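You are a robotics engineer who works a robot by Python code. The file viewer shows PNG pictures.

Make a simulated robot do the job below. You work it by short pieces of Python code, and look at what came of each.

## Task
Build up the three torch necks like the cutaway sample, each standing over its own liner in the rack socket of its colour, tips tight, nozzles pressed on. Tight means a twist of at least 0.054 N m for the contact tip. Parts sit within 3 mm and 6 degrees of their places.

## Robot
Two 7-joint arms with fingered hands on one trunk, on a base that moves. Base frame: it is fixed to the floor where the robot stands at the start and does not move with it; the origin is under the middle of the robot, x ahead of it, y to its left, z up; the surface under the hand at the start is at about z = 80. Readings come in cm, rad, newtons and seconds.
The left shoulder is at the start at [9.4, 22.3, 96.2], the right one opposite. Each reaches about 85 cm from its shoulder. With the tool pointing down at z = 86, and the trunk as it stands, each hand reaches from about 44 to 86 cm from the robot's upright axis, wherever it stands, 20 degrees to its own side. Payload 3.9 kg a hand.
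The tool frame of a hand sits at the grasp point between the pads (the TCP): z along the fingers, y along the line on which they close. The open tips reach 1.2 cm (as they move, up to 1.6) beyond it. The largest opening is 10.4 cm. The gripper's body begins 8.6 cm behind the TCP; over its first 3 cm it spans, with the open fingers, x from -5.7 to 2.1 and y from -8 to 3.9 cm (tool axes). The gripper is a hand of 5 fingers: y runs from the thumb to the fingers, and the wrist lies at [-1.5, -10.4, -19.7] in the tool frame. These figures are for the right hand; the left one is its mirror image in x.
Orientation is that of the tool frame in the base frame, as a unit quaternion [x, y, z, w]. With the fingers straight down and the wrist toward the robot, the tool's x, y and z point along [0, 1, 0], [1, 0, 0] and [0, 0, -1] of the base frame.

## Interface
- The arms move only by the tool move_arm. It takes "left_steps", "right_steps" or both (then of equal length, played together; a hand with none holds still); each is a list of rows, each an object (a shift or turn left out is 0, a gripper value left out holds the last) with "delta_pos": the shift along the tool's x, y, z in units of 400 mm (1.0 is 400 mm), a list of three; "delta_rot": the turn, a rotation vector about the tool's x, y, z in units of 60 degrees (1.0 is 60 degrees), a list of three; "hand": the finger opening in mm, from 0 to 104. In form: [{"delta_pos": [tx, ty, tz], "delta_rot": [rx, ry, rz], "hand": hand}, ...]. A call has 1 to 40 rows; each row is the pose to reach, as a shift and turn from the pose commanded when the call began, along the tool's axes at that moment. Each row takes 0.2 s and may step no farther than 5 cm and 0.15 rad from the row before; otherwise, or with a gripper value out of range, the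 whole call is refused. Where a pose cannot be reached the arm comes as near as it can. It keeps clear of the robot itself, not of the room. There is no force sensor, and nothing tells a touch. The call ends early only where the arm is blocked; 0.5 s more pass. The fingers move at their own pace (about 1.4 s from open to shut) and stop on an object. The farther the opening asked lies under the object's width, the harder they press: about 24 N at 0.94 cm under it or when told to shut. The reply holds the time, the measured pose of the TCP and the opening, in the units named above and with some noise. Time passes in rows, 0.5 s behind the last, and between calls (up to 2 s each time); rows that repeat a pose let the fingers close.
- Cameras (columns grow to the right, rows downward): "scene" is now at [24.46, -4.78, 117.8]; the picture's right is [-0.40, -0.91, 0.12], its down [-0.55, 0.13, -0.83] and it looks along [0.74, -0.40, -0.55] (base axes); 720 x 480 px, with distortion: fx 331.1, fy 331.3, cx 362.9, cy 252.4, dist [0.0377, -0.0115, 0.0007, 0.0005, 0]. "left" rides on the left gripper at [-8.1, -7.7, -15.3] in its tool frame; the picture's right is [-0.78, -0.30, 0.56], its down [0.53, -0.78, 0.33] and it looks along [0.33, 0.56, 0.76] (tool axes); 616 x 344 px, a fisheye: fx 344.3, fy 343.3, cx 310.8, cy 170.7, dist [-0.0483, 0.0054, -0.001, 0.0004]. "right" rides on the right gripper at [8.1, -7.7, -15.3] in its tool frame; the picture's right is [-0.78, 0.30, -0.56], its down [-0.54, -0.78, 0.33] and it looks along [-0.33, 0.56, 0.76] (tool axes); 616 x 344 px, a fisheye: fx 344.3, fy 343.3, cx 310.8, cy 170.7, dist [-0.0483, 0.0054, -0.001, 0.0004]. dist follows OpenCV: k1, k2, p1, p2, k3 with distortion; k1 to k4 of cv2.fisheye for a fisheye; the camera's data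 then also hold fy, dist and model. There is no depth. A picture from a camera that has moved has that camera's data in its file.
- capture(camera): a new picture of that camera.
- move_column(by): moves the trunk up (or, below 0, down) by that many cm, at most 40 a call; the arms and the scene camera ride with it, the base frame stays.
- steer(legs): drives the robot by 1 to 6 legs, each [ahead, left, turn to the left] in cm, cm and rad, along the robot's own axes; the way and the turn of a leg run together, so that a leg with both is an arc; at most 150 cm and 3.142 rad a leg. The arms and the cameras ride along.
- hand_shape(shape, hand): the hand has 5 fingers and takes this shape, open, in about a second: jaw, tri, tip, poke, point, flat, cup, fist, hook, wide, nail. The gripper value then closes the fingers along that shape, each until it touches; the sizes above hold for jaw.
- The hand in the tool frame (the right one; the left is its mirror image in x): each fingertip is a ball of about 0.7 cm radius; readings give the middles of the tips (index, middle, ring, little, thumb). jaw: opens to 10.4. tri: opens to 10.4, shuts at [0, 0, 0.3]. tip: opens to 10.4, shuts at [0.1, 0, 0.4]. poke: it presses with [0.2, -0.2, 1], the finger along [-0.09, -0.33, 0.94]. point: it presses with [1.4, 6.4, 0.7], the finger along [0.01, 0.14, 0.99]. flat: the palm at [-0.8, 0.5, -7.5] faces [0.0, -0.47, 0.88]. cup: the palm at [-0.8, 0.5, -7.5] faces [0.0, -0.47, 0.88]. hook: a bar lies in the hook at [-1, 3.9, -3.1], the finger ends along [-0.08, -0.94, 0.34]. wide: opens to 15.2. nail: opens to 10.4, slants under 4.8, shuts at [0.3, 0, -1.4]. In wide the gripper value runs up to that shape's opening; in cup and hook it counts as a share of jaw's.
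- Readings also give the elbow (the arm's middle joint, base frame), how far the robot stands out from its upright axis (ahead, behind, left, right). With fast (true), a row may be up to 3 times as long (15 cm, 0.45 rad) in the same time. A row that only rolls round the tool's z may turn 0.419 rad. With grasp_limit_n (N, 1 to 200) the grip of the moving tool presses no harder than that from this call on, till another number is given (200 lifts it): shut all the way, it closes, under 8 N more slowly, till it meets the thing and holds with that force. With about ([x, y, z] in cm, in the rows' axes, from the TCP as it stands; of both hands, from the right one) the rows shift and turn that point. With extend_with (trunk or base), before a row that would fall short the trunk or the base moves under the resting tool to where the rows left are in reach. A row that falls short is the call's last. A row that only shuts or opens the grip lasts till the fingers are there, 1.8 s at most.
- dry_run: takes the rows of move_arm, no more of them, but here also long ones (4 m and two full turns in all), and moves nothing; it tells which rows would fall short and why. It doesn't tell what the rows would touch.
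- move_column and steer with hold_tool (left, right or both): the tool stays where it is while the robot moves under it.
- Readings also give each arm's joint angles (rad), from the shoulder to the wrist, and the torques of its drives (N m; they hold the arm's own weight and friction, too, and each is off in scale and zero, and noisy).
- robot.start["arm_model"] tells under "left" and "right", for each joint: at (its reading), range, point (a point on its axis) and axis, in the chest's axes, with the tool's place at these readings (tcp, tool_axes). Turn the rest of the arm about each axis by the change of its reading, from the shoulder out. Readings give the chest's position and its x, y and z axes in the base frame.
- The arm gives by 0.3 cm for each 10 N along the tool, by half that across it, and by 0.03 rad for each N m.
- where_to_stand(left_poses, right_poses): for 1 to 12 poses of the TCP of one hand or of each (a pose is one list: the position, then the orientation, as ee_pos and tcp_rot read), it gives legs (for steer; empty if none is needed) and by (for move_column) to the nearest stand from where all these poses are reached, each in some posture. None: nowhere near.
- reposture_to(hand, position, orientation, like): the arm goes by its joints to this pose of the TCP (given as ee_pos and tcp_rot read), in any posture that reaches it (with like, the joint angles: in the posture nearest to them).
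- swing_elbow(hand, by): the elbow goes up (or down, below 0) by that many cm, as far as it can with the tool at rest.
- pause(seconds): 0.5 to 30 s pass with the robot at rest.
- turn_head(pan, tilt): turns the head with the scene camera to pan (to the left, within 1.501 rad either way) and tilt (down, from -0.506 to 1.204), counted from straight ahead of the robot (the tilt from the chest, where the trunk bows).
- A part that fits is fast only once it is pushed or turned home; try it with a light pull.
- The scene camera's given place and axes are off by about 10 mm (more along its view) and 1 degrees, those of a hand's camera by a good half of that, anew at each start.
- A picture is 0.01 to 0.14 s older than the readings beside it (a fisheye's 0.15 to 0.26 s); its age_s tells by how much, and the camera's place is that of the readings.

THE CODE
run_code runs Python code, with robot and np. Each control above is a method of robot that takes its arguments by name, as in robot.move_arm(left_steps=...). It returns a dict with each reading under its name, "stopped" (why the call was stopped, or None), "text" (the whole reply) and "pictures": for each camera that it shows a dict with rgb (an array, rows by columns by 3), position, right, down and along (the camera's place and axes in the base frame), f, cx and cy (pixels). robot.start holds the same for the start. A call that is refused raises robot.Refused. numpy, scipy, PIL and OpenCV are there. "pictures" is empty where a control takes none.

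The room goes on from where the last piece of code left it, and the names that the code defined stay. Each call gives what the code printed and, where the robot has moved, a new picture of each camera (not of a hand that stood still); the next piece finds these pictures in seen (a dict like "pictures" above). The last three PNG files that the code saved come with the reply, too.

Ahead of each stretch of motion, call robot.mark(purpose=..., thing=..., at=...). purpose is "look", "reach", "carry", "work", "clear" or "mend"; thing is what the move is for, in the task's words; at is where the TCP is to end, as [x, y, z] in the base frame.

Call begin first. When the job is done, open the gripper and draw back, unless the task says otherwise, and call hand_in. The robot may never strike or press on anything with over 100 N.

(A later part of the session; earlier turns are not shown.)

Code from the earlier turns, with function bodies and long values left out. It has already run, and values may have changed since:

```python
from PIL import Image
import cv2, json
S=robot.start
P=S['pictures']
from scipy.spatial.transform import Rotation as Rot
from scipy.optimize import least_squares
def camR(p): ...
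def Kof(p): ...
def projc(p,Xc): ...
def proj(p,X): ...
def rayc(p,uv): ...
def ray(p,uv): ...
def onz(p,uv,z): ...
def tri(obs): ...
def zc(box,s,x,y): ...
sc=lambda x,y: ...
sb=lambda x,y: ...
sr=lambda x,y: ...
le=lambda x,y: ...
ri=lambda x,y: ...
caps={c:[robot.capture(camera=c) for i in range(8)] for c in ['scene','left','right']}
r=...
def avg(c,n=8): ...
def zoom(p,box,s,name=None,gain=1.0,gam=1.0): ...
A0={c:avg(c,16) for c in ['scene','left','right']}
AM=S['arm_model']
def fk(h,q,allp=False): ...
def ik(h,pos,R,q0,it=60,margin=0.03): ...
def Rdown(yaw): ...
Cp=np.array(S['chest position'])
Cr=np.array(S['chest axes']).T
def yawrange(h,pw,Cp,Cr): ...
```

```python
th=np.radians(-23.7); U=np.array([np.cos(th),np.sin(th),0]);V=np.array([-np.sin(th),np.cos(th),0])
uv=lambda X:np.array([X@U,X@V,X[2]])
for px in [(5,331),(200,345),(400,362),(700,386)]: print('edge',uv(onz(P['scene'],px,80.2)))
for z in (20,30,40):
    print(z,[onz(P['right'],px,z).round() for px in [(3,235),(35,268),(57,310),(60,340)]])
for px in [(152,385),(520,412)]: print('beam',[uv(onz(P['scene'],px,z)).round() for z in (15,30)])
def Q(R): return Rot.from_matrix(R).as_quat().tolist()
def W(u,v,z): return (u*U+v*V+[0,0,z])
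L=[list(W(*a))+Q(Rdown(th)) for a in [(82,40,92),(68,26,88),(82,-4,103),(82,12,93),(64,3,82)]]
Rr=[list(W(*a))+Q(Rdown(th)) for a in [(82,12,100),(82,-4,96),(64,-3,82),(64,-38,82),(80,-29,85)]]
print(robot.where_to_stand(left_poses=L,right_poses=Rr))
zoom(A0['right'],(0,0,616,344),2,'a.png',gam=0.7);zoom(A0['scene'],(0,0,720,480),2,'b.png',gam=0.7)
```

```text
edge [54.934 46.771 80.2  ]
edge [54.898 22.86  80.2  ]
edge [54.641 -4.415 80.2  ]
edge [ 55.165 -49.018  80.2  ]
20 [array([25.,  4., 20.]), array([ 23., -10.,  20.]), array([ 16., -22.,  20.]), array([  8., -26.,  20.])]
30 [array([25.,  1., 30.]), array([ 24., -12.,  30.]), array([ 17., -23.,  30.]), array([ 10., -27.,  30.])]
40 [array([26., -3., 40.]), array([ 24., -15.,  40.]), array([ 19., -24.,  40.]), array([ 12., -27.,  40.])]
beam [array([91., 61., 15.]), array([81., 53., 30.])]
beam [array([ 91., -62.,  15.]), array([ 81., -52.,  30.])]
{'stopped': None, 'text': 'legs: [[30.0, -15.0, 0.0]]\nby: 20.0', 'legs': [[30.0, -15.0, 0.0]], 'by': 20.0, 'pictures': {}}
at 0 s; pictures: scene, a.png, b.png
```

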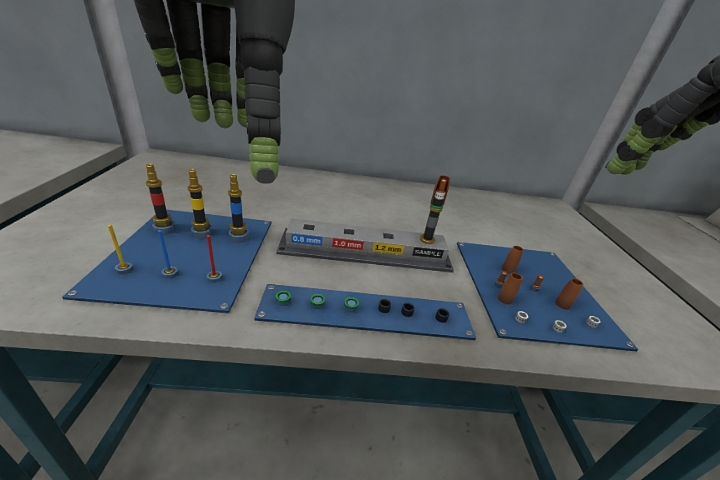

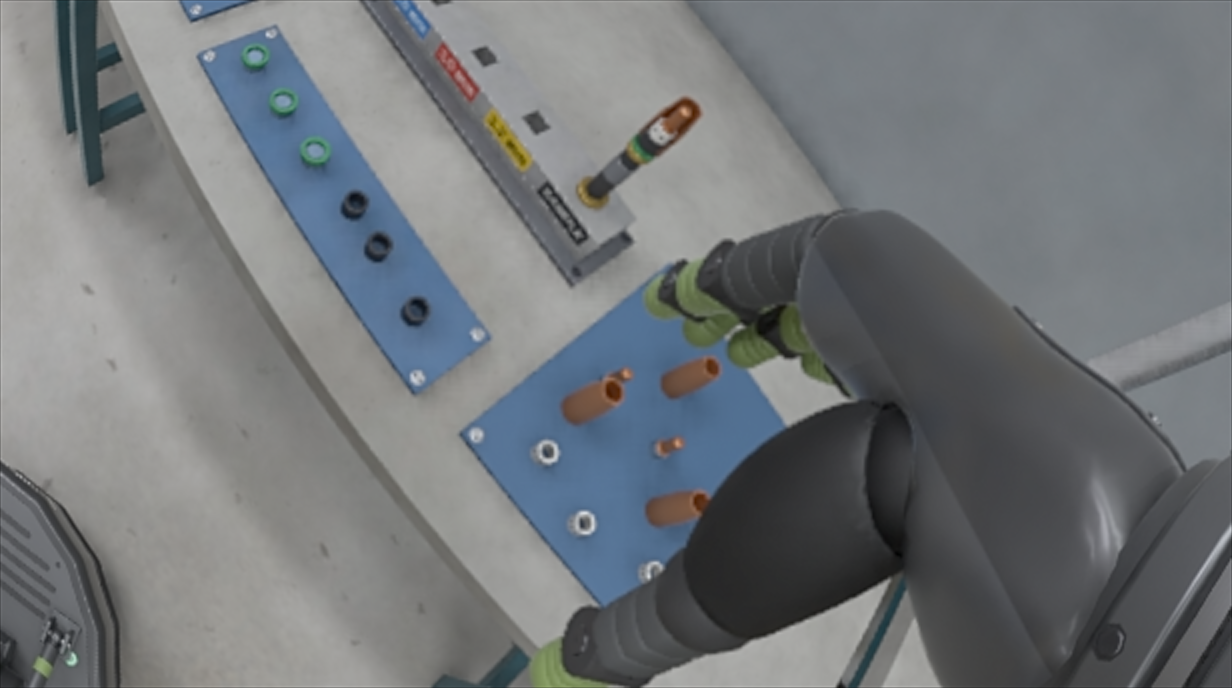

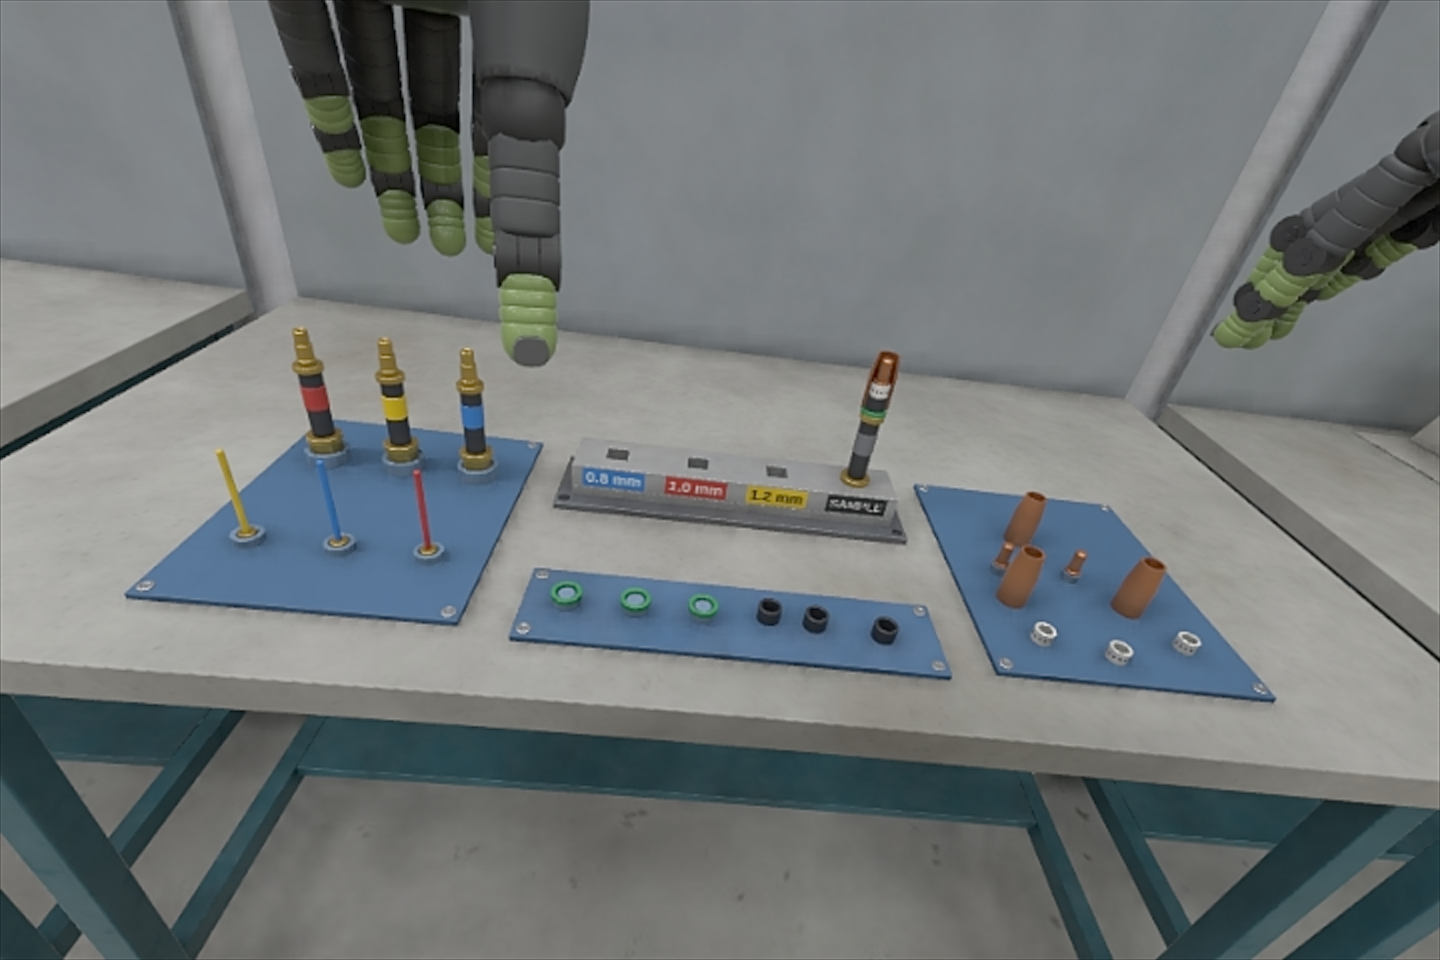

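```python
def nat(h):
    q=np.array([0.6,0.7,-0.3,1.6,0.8,-1.3,0.0])
    return q if h=='right' else q*[1,1,-1,1,-1,1,-1]
def okyaws(h,pw,Cp,Cr):
    res=[];q=nat(h);best=None
    for y in np.radians(np.arange(-90,121,15))*(1 if h=='right' else -1):
        q2,e=ik(h,Cr.T@(pw-Cp),Cr.T@Rdown(y),nat(h),it=100,margin=0.05)
        res.append('#' if e<2e-3 else '.')
    return ''.join(res[:6])+'|'+res[6]+'|'+''.join(res[7:])
for dz,pit in [(10,0.15),(20,0.0),(28,0)]:
  for d in (20,25,30):
    Cr2=Rot.from_euler('y',pit).as_matrix();Cp2=np.array([4,0,97.4+dz])
    print('dz',dz,'pitch',pit,'fwd',d)
    print('  ',*[nm+' '+okyaws(h,np.array(pw,float),Cp2,Cr2) for nm,h,pw in [('tipB','right',(82-d,12,97)),('tipY','right',(82-d,-4,97)),('dif','right',(64-d,-30,82)),('ins','right',(64-d,-3,82))]])
    print('  ',*[nm+' '+okyaws(h,np.array(pw,float),Cp2,Cr2) for nm,h,pw in [('seal','left',(64-d,3,82)),('neckR','left',(82-d,40,92)),('sockY','left',(82-d,-4,95)),('sockYhi','left',(82-d,-4,105))]])
```

```text
dz 10 pitch 0.15 fwd 20
   tipB ....##|#|######.. tipY ###.##|#|######## dif ######|#|######## ins ......|#|########
   seal ......|#|##..#### neckR ######|#|######.. sockY ..##.#|#|#######. sockYhi ..###.|.|######..
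dz 10 pitch 0.15 fwd 25
   tipB ...###|#|######## tipY ######|#|######## dif ###...|.|######## ins ......|#|########
   seal ......|.|#...#### neckR ######|#|######## sockY .###..|.|.####### sockYhi ..####|.|########
dz 10 pitch 0.15 fwd 30
   tipB ...###|#|######## tipY ######|#|######## dif ......|.|..###### ins ......|.|....####
   seal ......|.|....#### neckR ######|#|######## sockY #.....|.|...##### sockYhi .####.|.|.#######
dz 20 pitch 0.0 fwd 20
   tipB ....##|#|######.. tipY ##..##|#|######## dif ######|#|######## ins ...###|#|########
   seal ...###|#|#######. neckR ######|#|######.. sockY ..#.##|#|#######. sockYhi ..##.#|#|#######.
dz 20 pitch 0.0 fwd 25
   tipB ...###|#|######## tipY #....#|#|######## dif ######|#|######## ins ...###|#|########
   seal ...###|#|#######. neckR ######|#|#######. sockY ###..#|#|#######. sockYhi .###..|.|.######.
dz 20 pitch 0.0 fwd 30
   tipB ..###.|#|######## tipY .....#|#|######## dif ###...|.|######## ins ...###|#|########
   seal ...###|#|#######. neckR ######|#|#######. sockY #.....|#|#######. sockYhi #.....|.|...####.
dz 28 pitch 0 fwd 20
   tipB ....##|#|######.. tipY #.####|#|######## dif ######|#|######## ins ..####|#|########
   seal ..####|#|#######. neckR ######|#|#####... sockY ..####|#|#######. sockYhi ..#.##|#|#######.
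dz 28 pitch 0 fwd 25
   tipB ...###|#|######## tipY #..###|#|######## dif ######|#|######## ins ..####|#|########
   seal ..####|#|#######. neckR ######|#|#######. sockY ##.###|#|#######. sockYhi ###..#|#|#######.
dz 28 pitch 0 fwd 30
   tipB ...#.#|#|######## tipY ....##|#|######## dif ######|#|######## ins ..####|#|########
   seal ..####|#|#######. neckR ######|#|#######. sockY #...##|#|#######. sockYhi #.....|#|#######.
at 0 s; pictures: none, as the robot has not moved
```

```python
import pickle
LOG=[]   # all averaged pictures with readings
def snap(tag,cams=('scene','left','right'),n=8):
    d={c:avg(c,n if c!='scene' else 4) for c in cams}
    for c in d: d[c]['cam']=c; d[c]['tag']=tag; d[c]['rd']={k:v for k,v in last.items() if k not in('pictures','text','arm_model')}
    PICS[tag]=d; return d
PICS={}
last=S
for c in A0: A0[c]['cam']=c;A0[c]['tag']='s0';A0[c]['rd']={k:v for k,v in S.items() if k not in('pictures','text','arm_model')}
PICS['s0']=A0
robot.mark(purpose='reach',thing='stand before the rack, for the liners',at=[68.0,-35.0,110.5])
last=robot.steer(legs=[[24.1,-3.0,-0.414]]); print(last['text'])
last=robot.turn_head(pan=0.0,tilt=0.5); print(last['text'])
d=snap('s1')
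for c in d: print(c,d[c]['position'],d[c]['along'])
```

```text
time_s: 2.3
left_ee_pos: [65.71, -34.97, 110.53]
left_tcp_rot: [0.835, 0.55, 0.0, -0.003]
left_width: 10.38
left_shape: jaw
left_fingertips: [[-0.57, 5.77, 0.28], [1.05, 5.86, 0.44], [2.87, 6.03, 0.02], [4.31, 5.74, -1.88], [0.07, -5.81, 0.17]]
left_joint angles: [2.398, -0.058, -1.058, 1.236, 1.264, -2.012, 1.194]
left_joint torques: [13.21, 3.96, 5.11, -1.72, -0.72, 0.31, 0.0]
left_elbow: [64.66, -5.48, 113.24]
right_ee_pos: [41.22, -60.73, 110.08]
right_tcp_rot: [0.836, 0.549, 0.0, -0.002]
right_width: 10.38
right_shape: jaw
right_fingertips: [[0.61, 5.82, 0.27], [-1.1, 5.92, 0.38], [-2.81, 5.94, 0.04], [-4.32, 5.6, -1.91], [-0.01, -5.91, 0.17]]
right_joint angles: [0.674, 2.005, 0.461, 1.761, 2.012, -1.642, 0.363]
right_joint torques: [3.7, 11.25, 5.33, -1.98, -0.28, 0.71, 0.01]
right_elbow: [7.96, -57.62, 110.2]
trunk travel left (down, up): [-10.0, 29.1]
robot x, y, heading: [22.84, -7.65, -0.409]
stands out: [57.5, 44.6, 28.1, 59.4]
chest position: [28.46, -10.26, 97.24]
chest axes: [[0.8765, -0.3782, -0.2978], [0.3969, 0.9179, 0.0025], [0.2724, -0.1204, 0.9546]]
head pan, tilt: [-0.431, 0.309]
time_s: 3.6
left_ee_pos: [65.67, -34.88, 110.66]
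left_tcp_rot: [0.836, 0.549, 0.0, -0.002]
left_width: 10.38
left_shape: jaw
left_fingertips: [[-0.57, 5.77, 0.28], [1.05, 5.86, 0.44], [2.87, 6.03, 0.02], [4.31, 5.74, -1.88], [0.07, -5.81, 0.17]]
left_joint angles: [2.396, -0.056, -1.058, 1.237, 1.264, -2.012, 1.194]
left_joint torques: [12.4, 4.28, 4.58, -2.2, -0.77, 0.39, -0.05]
left_elbow: [64.66, -5.48, 113.24]
right_ee_pos: [41.12, -60.64, 110.04]
right_tcp_rot: [0.836, 0.549, 0.001, -0.001]
right_width: 10.38
right_shape: jaw
right_fingertips: [[0.61, 5.82, 0.27], [-1.1, 5.92, 0.38], [-2.81, 5.94, 0.04], [-4.32, 5.6, -1.91], [-0.01, -5.91, 0.17]]
right_joint angles: [0.674, 2.005, 0.463, 1.761, 2.012, -1.641, 0.365]
right_joint torques: [3.15, 10.5, 4.96, -1.86, -0.39, 0.78, 0.01]
right_elbow: [7.96, -57.62, 110.2]
trunk travel left (down, up): [-10.0, 29.1]
robot x, y, heading: [22.84, -7.65, -0.409]
stands out: [57.4, 44.6, 28.1, 59.4]
chest position: [28.41, -10.22, 97.25]
chest axes: [[0.8767, -0.3784, -0.2971], [0.3969, 0.9179, 0.0023], [0.2718, -0.1199, 0.9549]]
head pan, tilt: [0.002, 0.499]
scene [ 45.49 -17.76 115.7 ] [ 0.64  -0.274 -0.718]
left [ 55.48 -39.5  125.77] [ 0.641  0.087 -0.762]
right [ 37.35 -50.25 125.48] [ 0.377 -0.526 -0.762]
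at 4 s; pictures: scene, right, left
```

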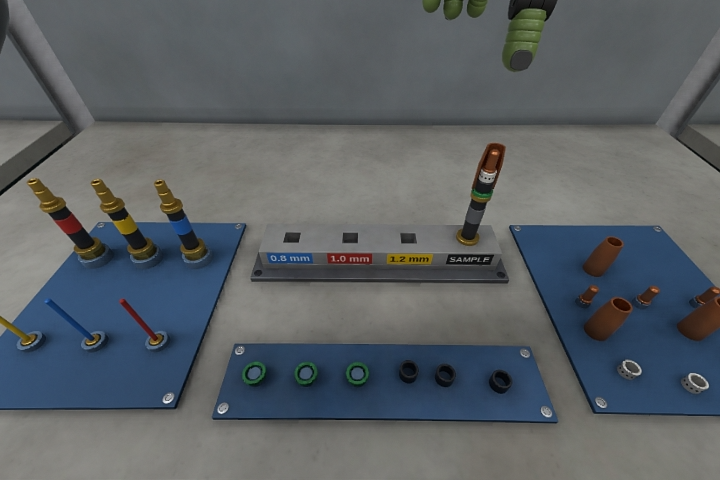

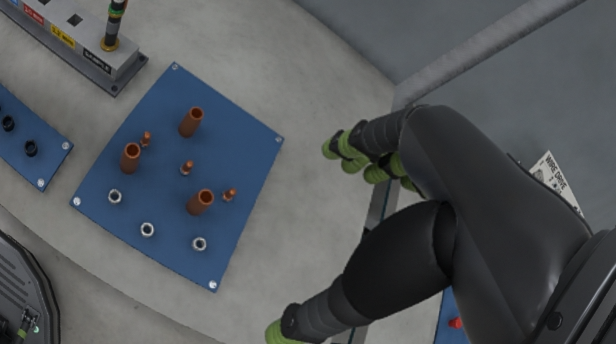

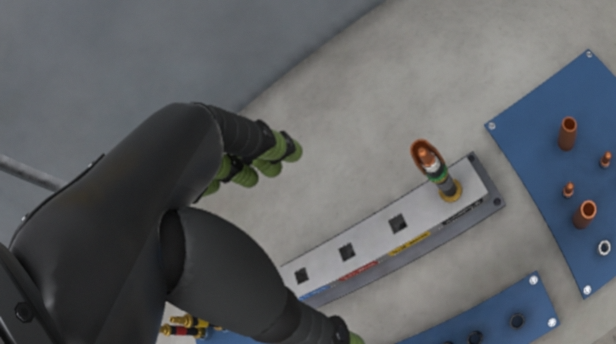

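```python
d=PICS['s1']
zoom(d['scene'],(440,135,520,255),9,'a.png',gam=0.8)
zoom(d['scene'],(15,170,235,360),6,'b.png',gam=0.8)
zoom(d['left'],(275,130,510,300),6,'c.png',gam=0.8)
```

```text
at 4 s; pictures: a.png, b.png, c.png
```

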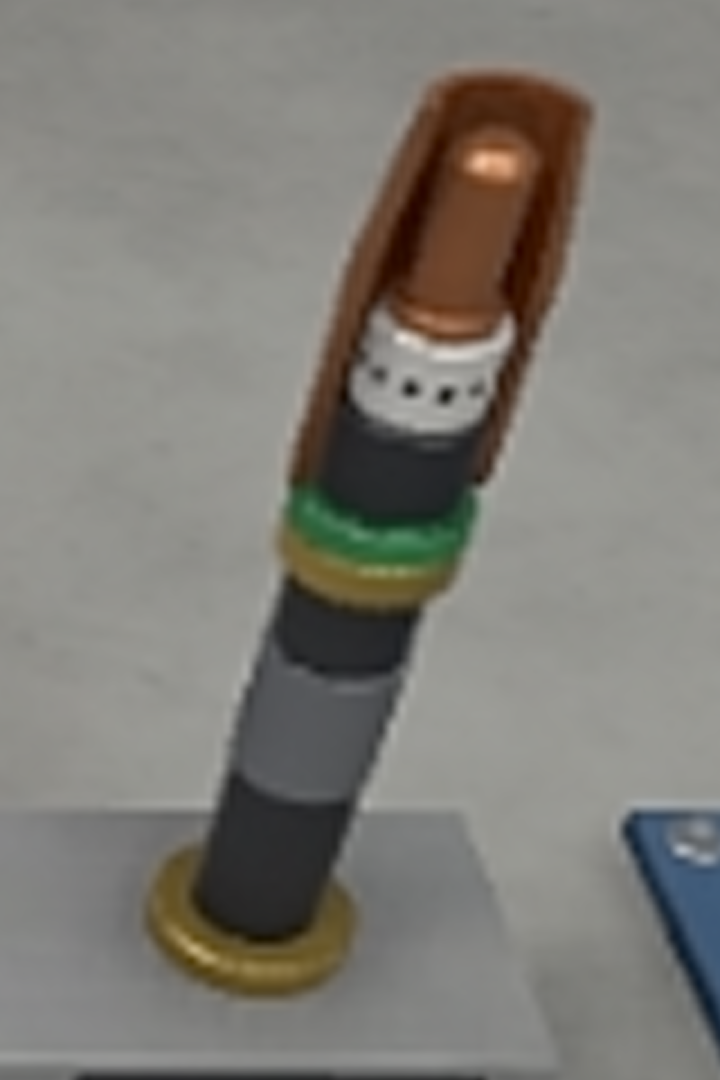

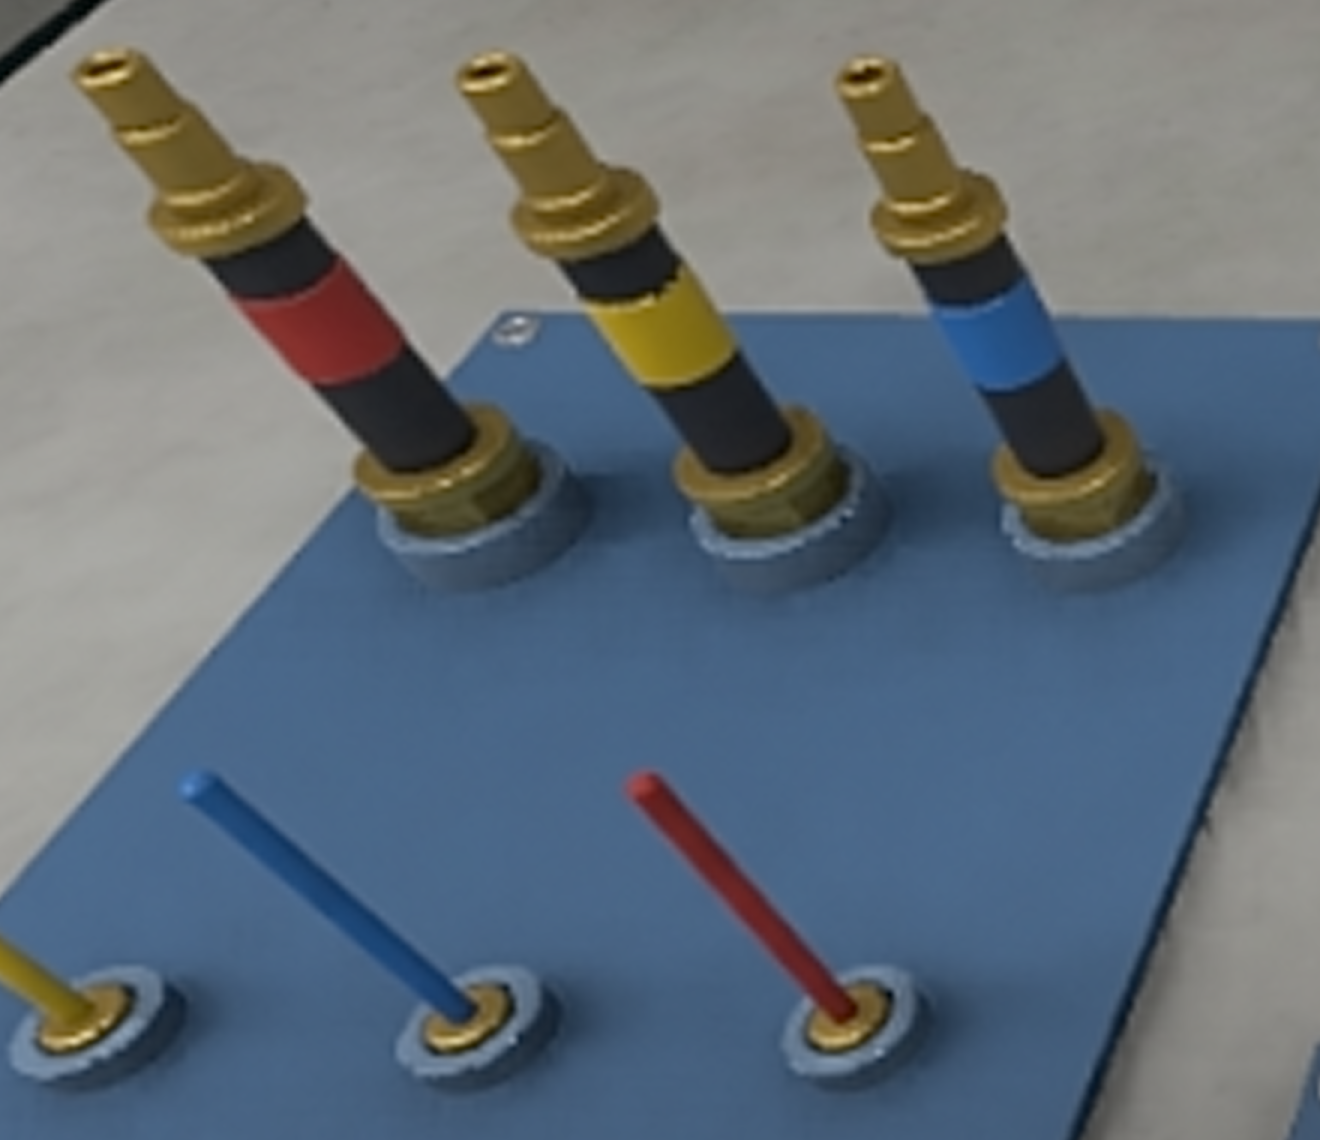

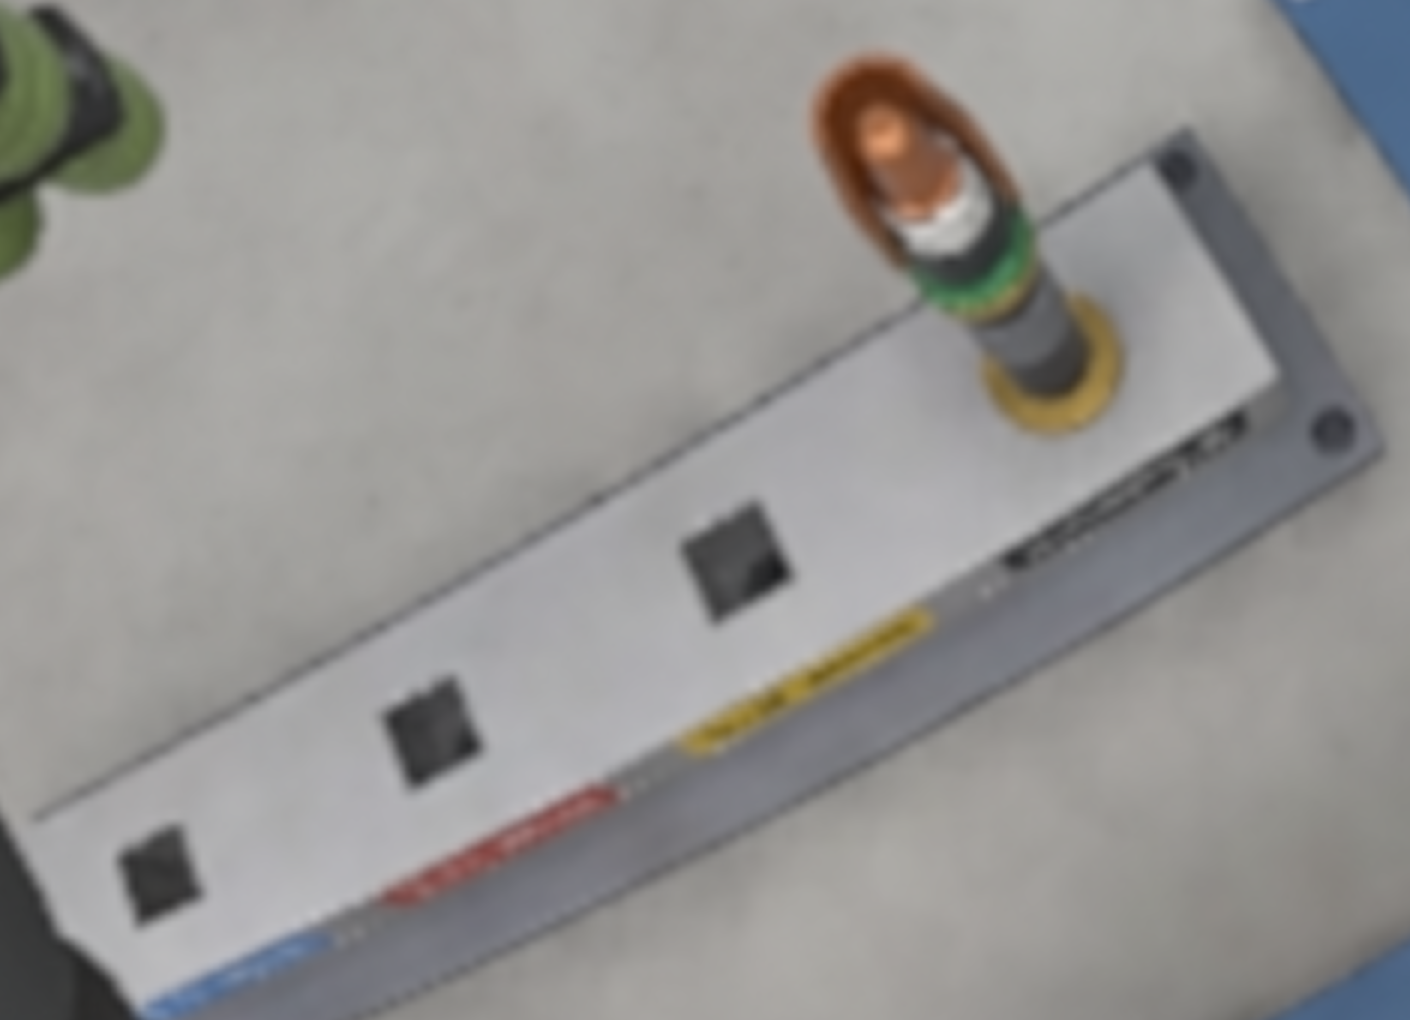

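```python
d=PICS['s1']
# first guesses from scene s1
g={'LTfr':((168,398),80.7),'LTbr':((239,227),80.7),'LTbl':((101,225),80.7),'MTfl':((223,409),80.7),'MTbl':((239,350),80.7),'MTbr':((525,353),80.7),'MTfr':((547,412),80.7),
'RTfl':((601,403),80.7),'RTbl':((517,229),80.7),'RTbr':((658,229),80.7),'sockB':((292,237.5),84),'sockR':((350,237.5),84),'sockY':((408.5,238),84),
'seal0':((254,373),81.8),'seal1':((306,373.5),81.8),'seal2':((358,374),81.8)}
LM={k:onz(d['scene'],px,z) for k,(px,z) in g.items()}
LM['RTfr']=onz(d['right'],(213,284),80.7);LM['LTfl']=onz(A0['scene'],(72,293),80.7)
for k in LM: print(k,uv(LM[k]))
def lin(a): return (np.asarray(a,np.float32)/255)**2.2
def patch(p,X,half,n,proj_=None):
    s=np.linspace(-half,half,n);a,b=np.meshgrid(s,s)
    G=X+a.reshape(-1,1)*(-V)+b.reshape(-1,1)*(-U)
    px=(proj_ or proj)(p,G).astype(np.float32)
    if px[:,0].min()<0 or px[:,1].min()<0 or px[:,0].max()>p['rgb'].shape[1]-1 or px[:,1].max()>p['rgb'].shape[0]-1: inside=False
    else: inside=True
    return cv2.remap(p['rgb'].astype(np.float32),px[:,0].reshape(n,n),px[:,1].reshape(n,n),cv2.INTER_CUBIC),G.reshape(n,n,3),inside
rows=[]
for t in PICS:
    for c in PICS[t]:
        rows.append(np.hstack([np.pad(patch(PICS[t][c],LM[k],2.5,76)[0],((1,1),(1,1),(0,0))) for k in LM]))
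Image.fromarray(np.clip(np.vstack(rows),0,255).astype(np.uint8)).save('a.png')
```

```text
LTfr [61.972 22.137 80.7  ]
LTbr [88.313 22.022 80.7  ]
LTbl [88.661 43.684 80.7  ]
MTfl [60.872 16.216 80.7  ]
MTbl [67.226 16.36  80.7  ]
MTbr [ 67.071 -16.019  80.7  ]
MTfr [ 60.832 -16.041  80.7  ]
RTfl [ 61.794 -21.732  80.7  ]
RTbl [ 87.976 -21.759  80.7  ]
RTbr [ 87.999 -43.049  80.7  ]
sockB [82.424 12.206 84.   ]
sockR [82.455  4.119 84.   ]
sockY [82.382 -4.025 84.   ]
seal0 [64.047 13.634 81.8  ]
seal1 [63.989  8.18  81.8  ]
seal2 [63.952  2.723 81.8  ]
RTfr [ 62.427 -43.106  80.7  ]
LTfl [62.148 43.613 80.7  ]
at 4 s; pictures: a.png
```

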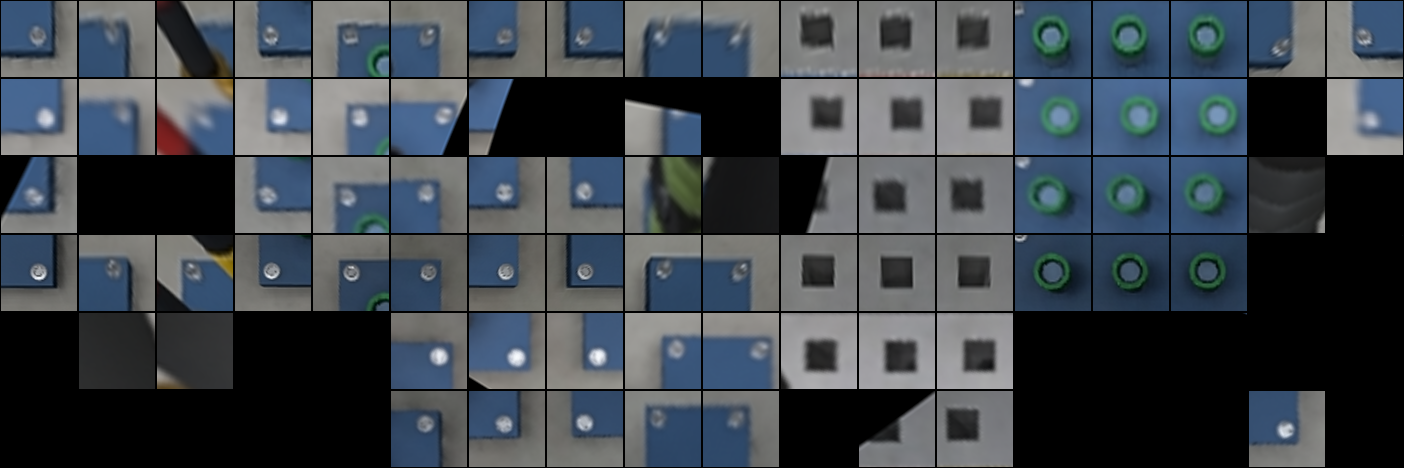

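```python
from scipy import ndimage as ndi, signal
MOUNT={c:np.zeros(6) for c in ['scene','left','right']}   # shift (cm) and rotvec in camera axes
def campose(p,m=None,e=None):
    R=camR(p);t=np.array(p['position'],float)
    m=MOUNT[p['cam']] if m is None else m
    e=p.get('err',np.zeros(6)) if e is None else e
    t2=t+R@m[:3]+e[:3]; R2=Rot.from_rotvec(e[3:]).as_matrix()@R@Rot.from_rotvec(m[3:]).as_matrix()
    return t2,R2
def cproj(p,X,m=None,e=None):
    t,R=campose(p,m,e);return projc(p,(np.atleast_2d(X)-t)@R)
def cray(p,px):
    t,R=campose(p);return t,(rayc(p,px)@R.T)[0]
def conz(p,px,z):
    t,dd=cray(p,px);return t+dd*(z-t[2])/dd[2]
def ctri(obs):
    A=np.zeros((3,3));b=np.zeros(3)
    for p,px in obs:
        t,dd=cray(p,px);M=np.eye(3)-np.outer(dd,dd);A+=M;b+=M@t
    X=np.linalg.solve(A,b)
    return X,[(cproj(p,X)[0]-px).round(2).tolist() for p,px in obs]
def findlm(p,k,srch=1.0):
    st=0.04; half=srch+1.7; n=int(round(2*half/st))+1
    im,G,_=patch(p,LM[k],half,n,cproj)
    s=np.arange(-40,41)*st;a,b=np.meshgrid(s,s);r=np.hypot(a,b)
    tot=im.sum(2)+20
    if k.startswith('sock'):
        f=-im.mean(2);m=np.maximum(abs(a),abs(b));pos=(m<0.98)&(m>0.6);neg=(m>1.02)&(m<1.4);
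    elif k.startswith('seal'):
        f=(im[...,1]-im[...,2])/tot;pos=(r>0.75)&(r<1.1);neg=((r>1.15)&(r<1.4))|(r<0.6)
    else:
        f=(im[...,0]-im[...,2])/tot;pos=(r<0.5);neg=(r>0.52)&(r<0.78)
    T=pos/pos.sum()-neg/neg.sum();msk=(pos|neg)
    c=signal.fftconvolve(f,T[::-1,::-1],'valid')
    i,j=np.unravel_index(c.argmax(),c.shape)
    if i in(0,c.shape[0]-1) or j in(0,c.shape[1]-1): return None
    di=0.5*(c[i-1,j]-c[i+1,j])/(c[i-1,j]-2*c[i,j]+c[i+1,j]);dj=0.5*(c[i,j-1]-c[i,j+1])/(c[i,j-1]-2*c[i,j]+c[i,j+1])
    w=f[i:i+81,j:j+81];q=np.corrcoef(w[msk],T[msk])[0,1]
    if (im[i:i+81,j:j+81].sum(2)[msk]<1).any(): return None
    X=G[i+40,j+40]-V*dj*st-U*di*st
    con=c[i,j]
    if k.startswith('sock'):
        if con<40 or q<0.85: return None
    elif con<0.06 or q<0.6: return None
    return cproj(p,X)[0],q,con
OBS={}
def detect(tags,srch=1.0,skip=()):
    for t in tags:
        for c,p in PICS[t].items():
            o={}
            for k in LM:
                if k in skip: continue
                tt,R=campose(p)
                if ((LM[k]-tt)@R)[2]<3: continue
                px=cproj(p,LM[k])[0]
                if not(4<px[0]<p['rgb'].shape[1]-5 and 4<px[1]<p['rgb'].shape[0]-5): continue
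                r=findlm(p,k,srch)
                if r: o[k]=r[0]
            OBS[(t,c)]=o
detect(PICS)
for k,o in OBS.items(): print(k,list(o))
def BA(verbose=True,fixlm=False):
    keys=[k for k in OBS if len(OBS[k])>0];names=list(LM);cams=list(MOUNT)
    x0=np.r_[np.concatenate([MOUNT[c] for c in cams]),np.concatenate([LM[k] for k in names]),np.concatenate([PICS[t][c].get('err',np.zeros(6)) for t,c in keys]),np.zeros(3)]
    nl=len(names)
    scr=[i for i,k in enumerate(names) if k[1]=='T'];sk=[i for i,k in enumerate(names) if k.startswith('sock')];se=[i for i,k in enumerate(names) if k.startswith('seal')]
    def res(x,rep=False):
        M={c:x[6*i:6*i+6] for i,c in enumerate(cams)};L=x[18:18+3*nl].reshape(-1,3);E=x[18+3*nl:-3].reshape(-1,6);b=x[-3:]
        out=[]
        for (t,c),e in zip(keys,E):
            p=PICS[t][c];o=OBS[(t,c)];idx=[names.index(k) for k in o]
            r=(cproj(p,L[idx],M[c],e)-np.array(list(o.values())))
            if rep: print(t,c,'n',len(o),'rms %.2f'%np.sqrt((r**2).mean()),'err',e[:3].round(2),(e[3:]*1000).round(1),[(k,rr.round(1).tolist()) for k,rr in zip(o,r) if abs(rr).max()>0.6])
            out.append(r.ravel()/0.25)
            e2=e.copy()
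            if t=='s0': e2[:3]-=np.r_[b[:2],0]+np.cross([0,0,b[2]],p['position']);e2[5]-=b[2]
            out.append(e2/np.array([.06,.06,.06,.002,.002,.002]))
        for c in cams: out.append(M[c]/(np.array([1,1,1.5,.017,.017,.017])*(0.7 if c=='scene' else 0.4)))
        out.append(b/[.3,.3,.006])
        for grp in (scr,sk,se): out.append((L[grp,2]-L[grp,2].mean())/0.02)
        out.append((L-np.array([LM[k] for k in names])).ravel()/20)
        for fn in EXTRA: out.append(fn(M,dict(zip(names,L))))
        return np.concatenate(out)
    sol=least_squares(res,x0,loss='soft_l1',f_scale=2.0,x_scale='jac');x=sol.x
    if verbose: res(x,True)
    for i,c in enumerate(cams): MOUNT[c]=x[6*i:6*i+6].copy()
    for i,k in enumerate(names): LM[k]=x[18+3*i:21+3*i].copy()
    for (t,c),e in zip(keys,x[18+3*nl:-3].reshape(-1,6)): PICS[t][c]['err']=e.copy()
    sd=np.sqrt(np.diag(np.linalg.inv(sol.jac.T@sol.jac)))
    if verbose:
        for i,c in enumerate(cams): print(c,MOUNT[c][:3],np.degrees(MOUNT[c][3:]),'sd',sd[6*i:6*i+3])
        print('base',x[-3:])
        for i,k in enumerate(names):
            if k.startswith('s') or k in('LTfr','RTfl'): print(k,uv(LM[k]),sd[18+3*i:21+3*i])
EXTRA=[]
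BA(False);detect(PICS,0.5);BA()
```

```text
('s0', 'scene') ['LTfr', 'MTfl', 'MTbl', 'MTbr', 'MTfr', 'RTfl', 'sockB', 'sockR', 'sockY', 'seal0', 'seal1', 'seal2', 'RTfr', 'LTfl']
('s0', 'left') ['LTfr', 'MTfl', 'MTbl', 'MTbr', 'sockB', 'sockR', 'sockY', 'seal0', 'seal1', 'seal2']
('s0', 'right') ['MTfl', 'MTbl', 'MTbr', 'MTfr', 'RTfl', 'sockR', 'sockY', 'seal0', 'seal1', 'seal2']
('s1', 'scene') ['LTfr', 'LTbr', 'LTbl', 'MTfl', 'MTbl', 'MTbr', 'MTfr', 'RTfl', 'RTbl', 'RTbr', 'sockB', 'sockR', 'sockY', 'seal0', 'seal1', 'seal2']
('s1', 'left') ['MTbr', 'MTfr', 'RTfl', 'RTbl', 'sockB', 'sockR', 'sockY']
('s1', 'right') ['MTbr', 'MTfr', 'RTfl', 'RTbl', 'RTbr', 'sockY', 'RTfr']
s0 scene n 14 rms 0.07 err [-0.02 -0.08  0.01] [-0.3 -0.  -0.4] []
s0 left n 10 rms 0.12 err [-0.04 -0.1  -0.01] [-0.6 -0.1 -1. ] []
s0 right n 11 rms 0.12 err [-0.03 -0.07  0.02] [ 0.4 -1.2  0.1] []
s1 scene n 16 rms 0.12 err [-0.    0.   -0.01] [ 0.2  0.2 -0.1] []
s1 left n 8 rms 0.06 err [0.02 0.01 0.  ] [ 0.6 -0.5  0.9] []
s1 right n 7 rms 0.07 err [-0.01 -0.01 -0.01] [-0.5  1.5 -1.1] []
scene [ 0.25  -0.403 -0.114] [-0.256  0.1   -0.329] sd [0.243 0.292 0.29 ]
left [ 0.024 -0.015  0.569] [-0.02  -0.225 -0.186] sd [0.279 0.268 0.307]
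right [-0.008  0.088 -0.248] [-0.261  0.489  0.011] sd [0.271 0.274 0.316]
base [-0.021 -0.065 -0.   ]
LTfr [61.972 21.692 81.034] [0.347 0.329 0.473]
RTfl [ 62.03  -22.209  81.031] [0.262 0.263 0.473]
sockB [82.074 11.798 84.63 ] [0.431 0.283 0.46 ]
sockR [82.08   3.788 84.63 ] [0.406 0.265 0.459]
sockY [82.099 -4.209 84.627] [0.384 0.264 0.459]
seal0 [64.083 13.244 81.979] [0.328 0.281 0.468]
seal1 [64.108  7.847 81.976] [0.312 0.257 0.468]
seal2 [64.13   2.434 81.979] [0.299 0.241 0.468]
at 4 s; pictures: none, as the robot has not moved
```

```python
d=PICS['s1']
s1b=lambda x,y: np.array(zc((15,170),6,x,y)); s0b=lambda x,y: np.array(zc((135,155),10,x,y)); l0=lambda x,y: np.array(zc((235,35),7,x,y))
G0={}
for k,o in {'neckR':[(d['scene'],s1b(105,70)),(A0['scene'],s0b(148,103)),(A0['left'],l0(72,294))],
'neckY':[(d['scene'],s1b(487,73)),(A0['scene'],s0b(571,152)),(A0['left'],l0(288,194))],
'neckB':[(d['scene'],s1b(865,76)),(A0['scene'],s0b(984,204)),(A0['left'],l0(542,87))],
'linR':[(d['scene'],s1b(645,787)),(A0['scene'],s0b(734,815)),(A0['left'],l0(645,700))],
'linB':[(d['scene'],s1b(200,787)),(A0['scene'],s0b(250,766))],
'samp':[(d['scene'],np.array(zc((440,135),9,497,160))),(d['left'],np.array(zc((275,130),6,885,130)))],
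}.items():
    X,e=ctri(o);G0[k]=X;print(k,uv(X),e)
def side(p,X,z0,z1,half=2.0,s=60,grid=True,gam=0.75):
    t,R=campose(p);f=X-t;f[2]=0;f/=np.linalg.norm(f);rt=np.cross(f,[0,0,1.])
    a=np.arange(-half*s,half*s+1)/s;zs=z1-np.arange(int((z1-z0)*s)+1)/s
    aa,zz=np.meshgrid(a,zs);G=np.r_[X[:2],0]+aa.reshape(-1,1)*rt+zz.reshape(-1,1)*np.array([0,0,1.])
    px=cproj(p,G).astype(np.float32)
    im=cv2.remap(p['rgb'].astype(np.float32),px[:,0].reshape(aa.shape),px[:,1].reshape(aa.shape),cv2.INTER_CUBIC)
    im=(np.clip(im/255,0,1)**gam*255).astype(np.uint8).copy()
    if grid:
        for z in np.arange(np.ceil(z0*2)/2,z1,0.5):
            y=int(round((z1-z)*s));cv2.line(im,(0,y),(14 if z%1==0 else 7,y),(255,255,255),1)
            if z%1==0:
                cv2.putText(im,'%d'%z,(16,y+4),0,0.4,(255,255,255),1)
                for x in np.arange(-np.floor(half),half,0.5): cv2.circle(im,(int((x+half)*s),y),1,(255,0,255) if x==0 else (0,255,255),-1)
    return im
ims=[side(d['scene'],G0['neckB'],79,100),side(A0['scene'],G0['neckB'],79,100),side(d['scene'],G0['linR'],79,100),side(A0['scene'],G0['linR'],79,100),side(d['scene'],G0['samp'],79,100),side(A0['scene'],G0['samp'],79,100)]
Image.fromarray(np.hstack(ims)).save('a.png')
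zoom(d['right'],(60,55,295,300),5,'b.png',gam=0.8)
zoom(d['scene'],(560,220,720,410),6,'c.png',gam=0.8)
```

```text
neckR [80.959 39.245 94.   ] [[0.47, -0.19], [0.04, -0.03], [-0.15, 0.26]]
neckY [80.981 32.264 94.045] [[-0.1, -0.34], [0.03, 0.11], [0.04, 0.12]]
neckB [80.997 25.257 94.043] [[-0.03, -0.07], [0.1, 0.09], [-0.1, 0.02]]
linR [68.073 25.298 89.197] [[-0.13, -0.04], [0.0, 0.03], [0.06, -0.02]]
linB [68.052 32.299 89.174] [[0.09, 0.05], [-0.04, -0.05]]
samp [ 82.069 -12.259  97.51 ] [[-0.06, -0.04], [0.09, 0.01]]
at 4 s; pictures: a.png, b.png, c.png
```

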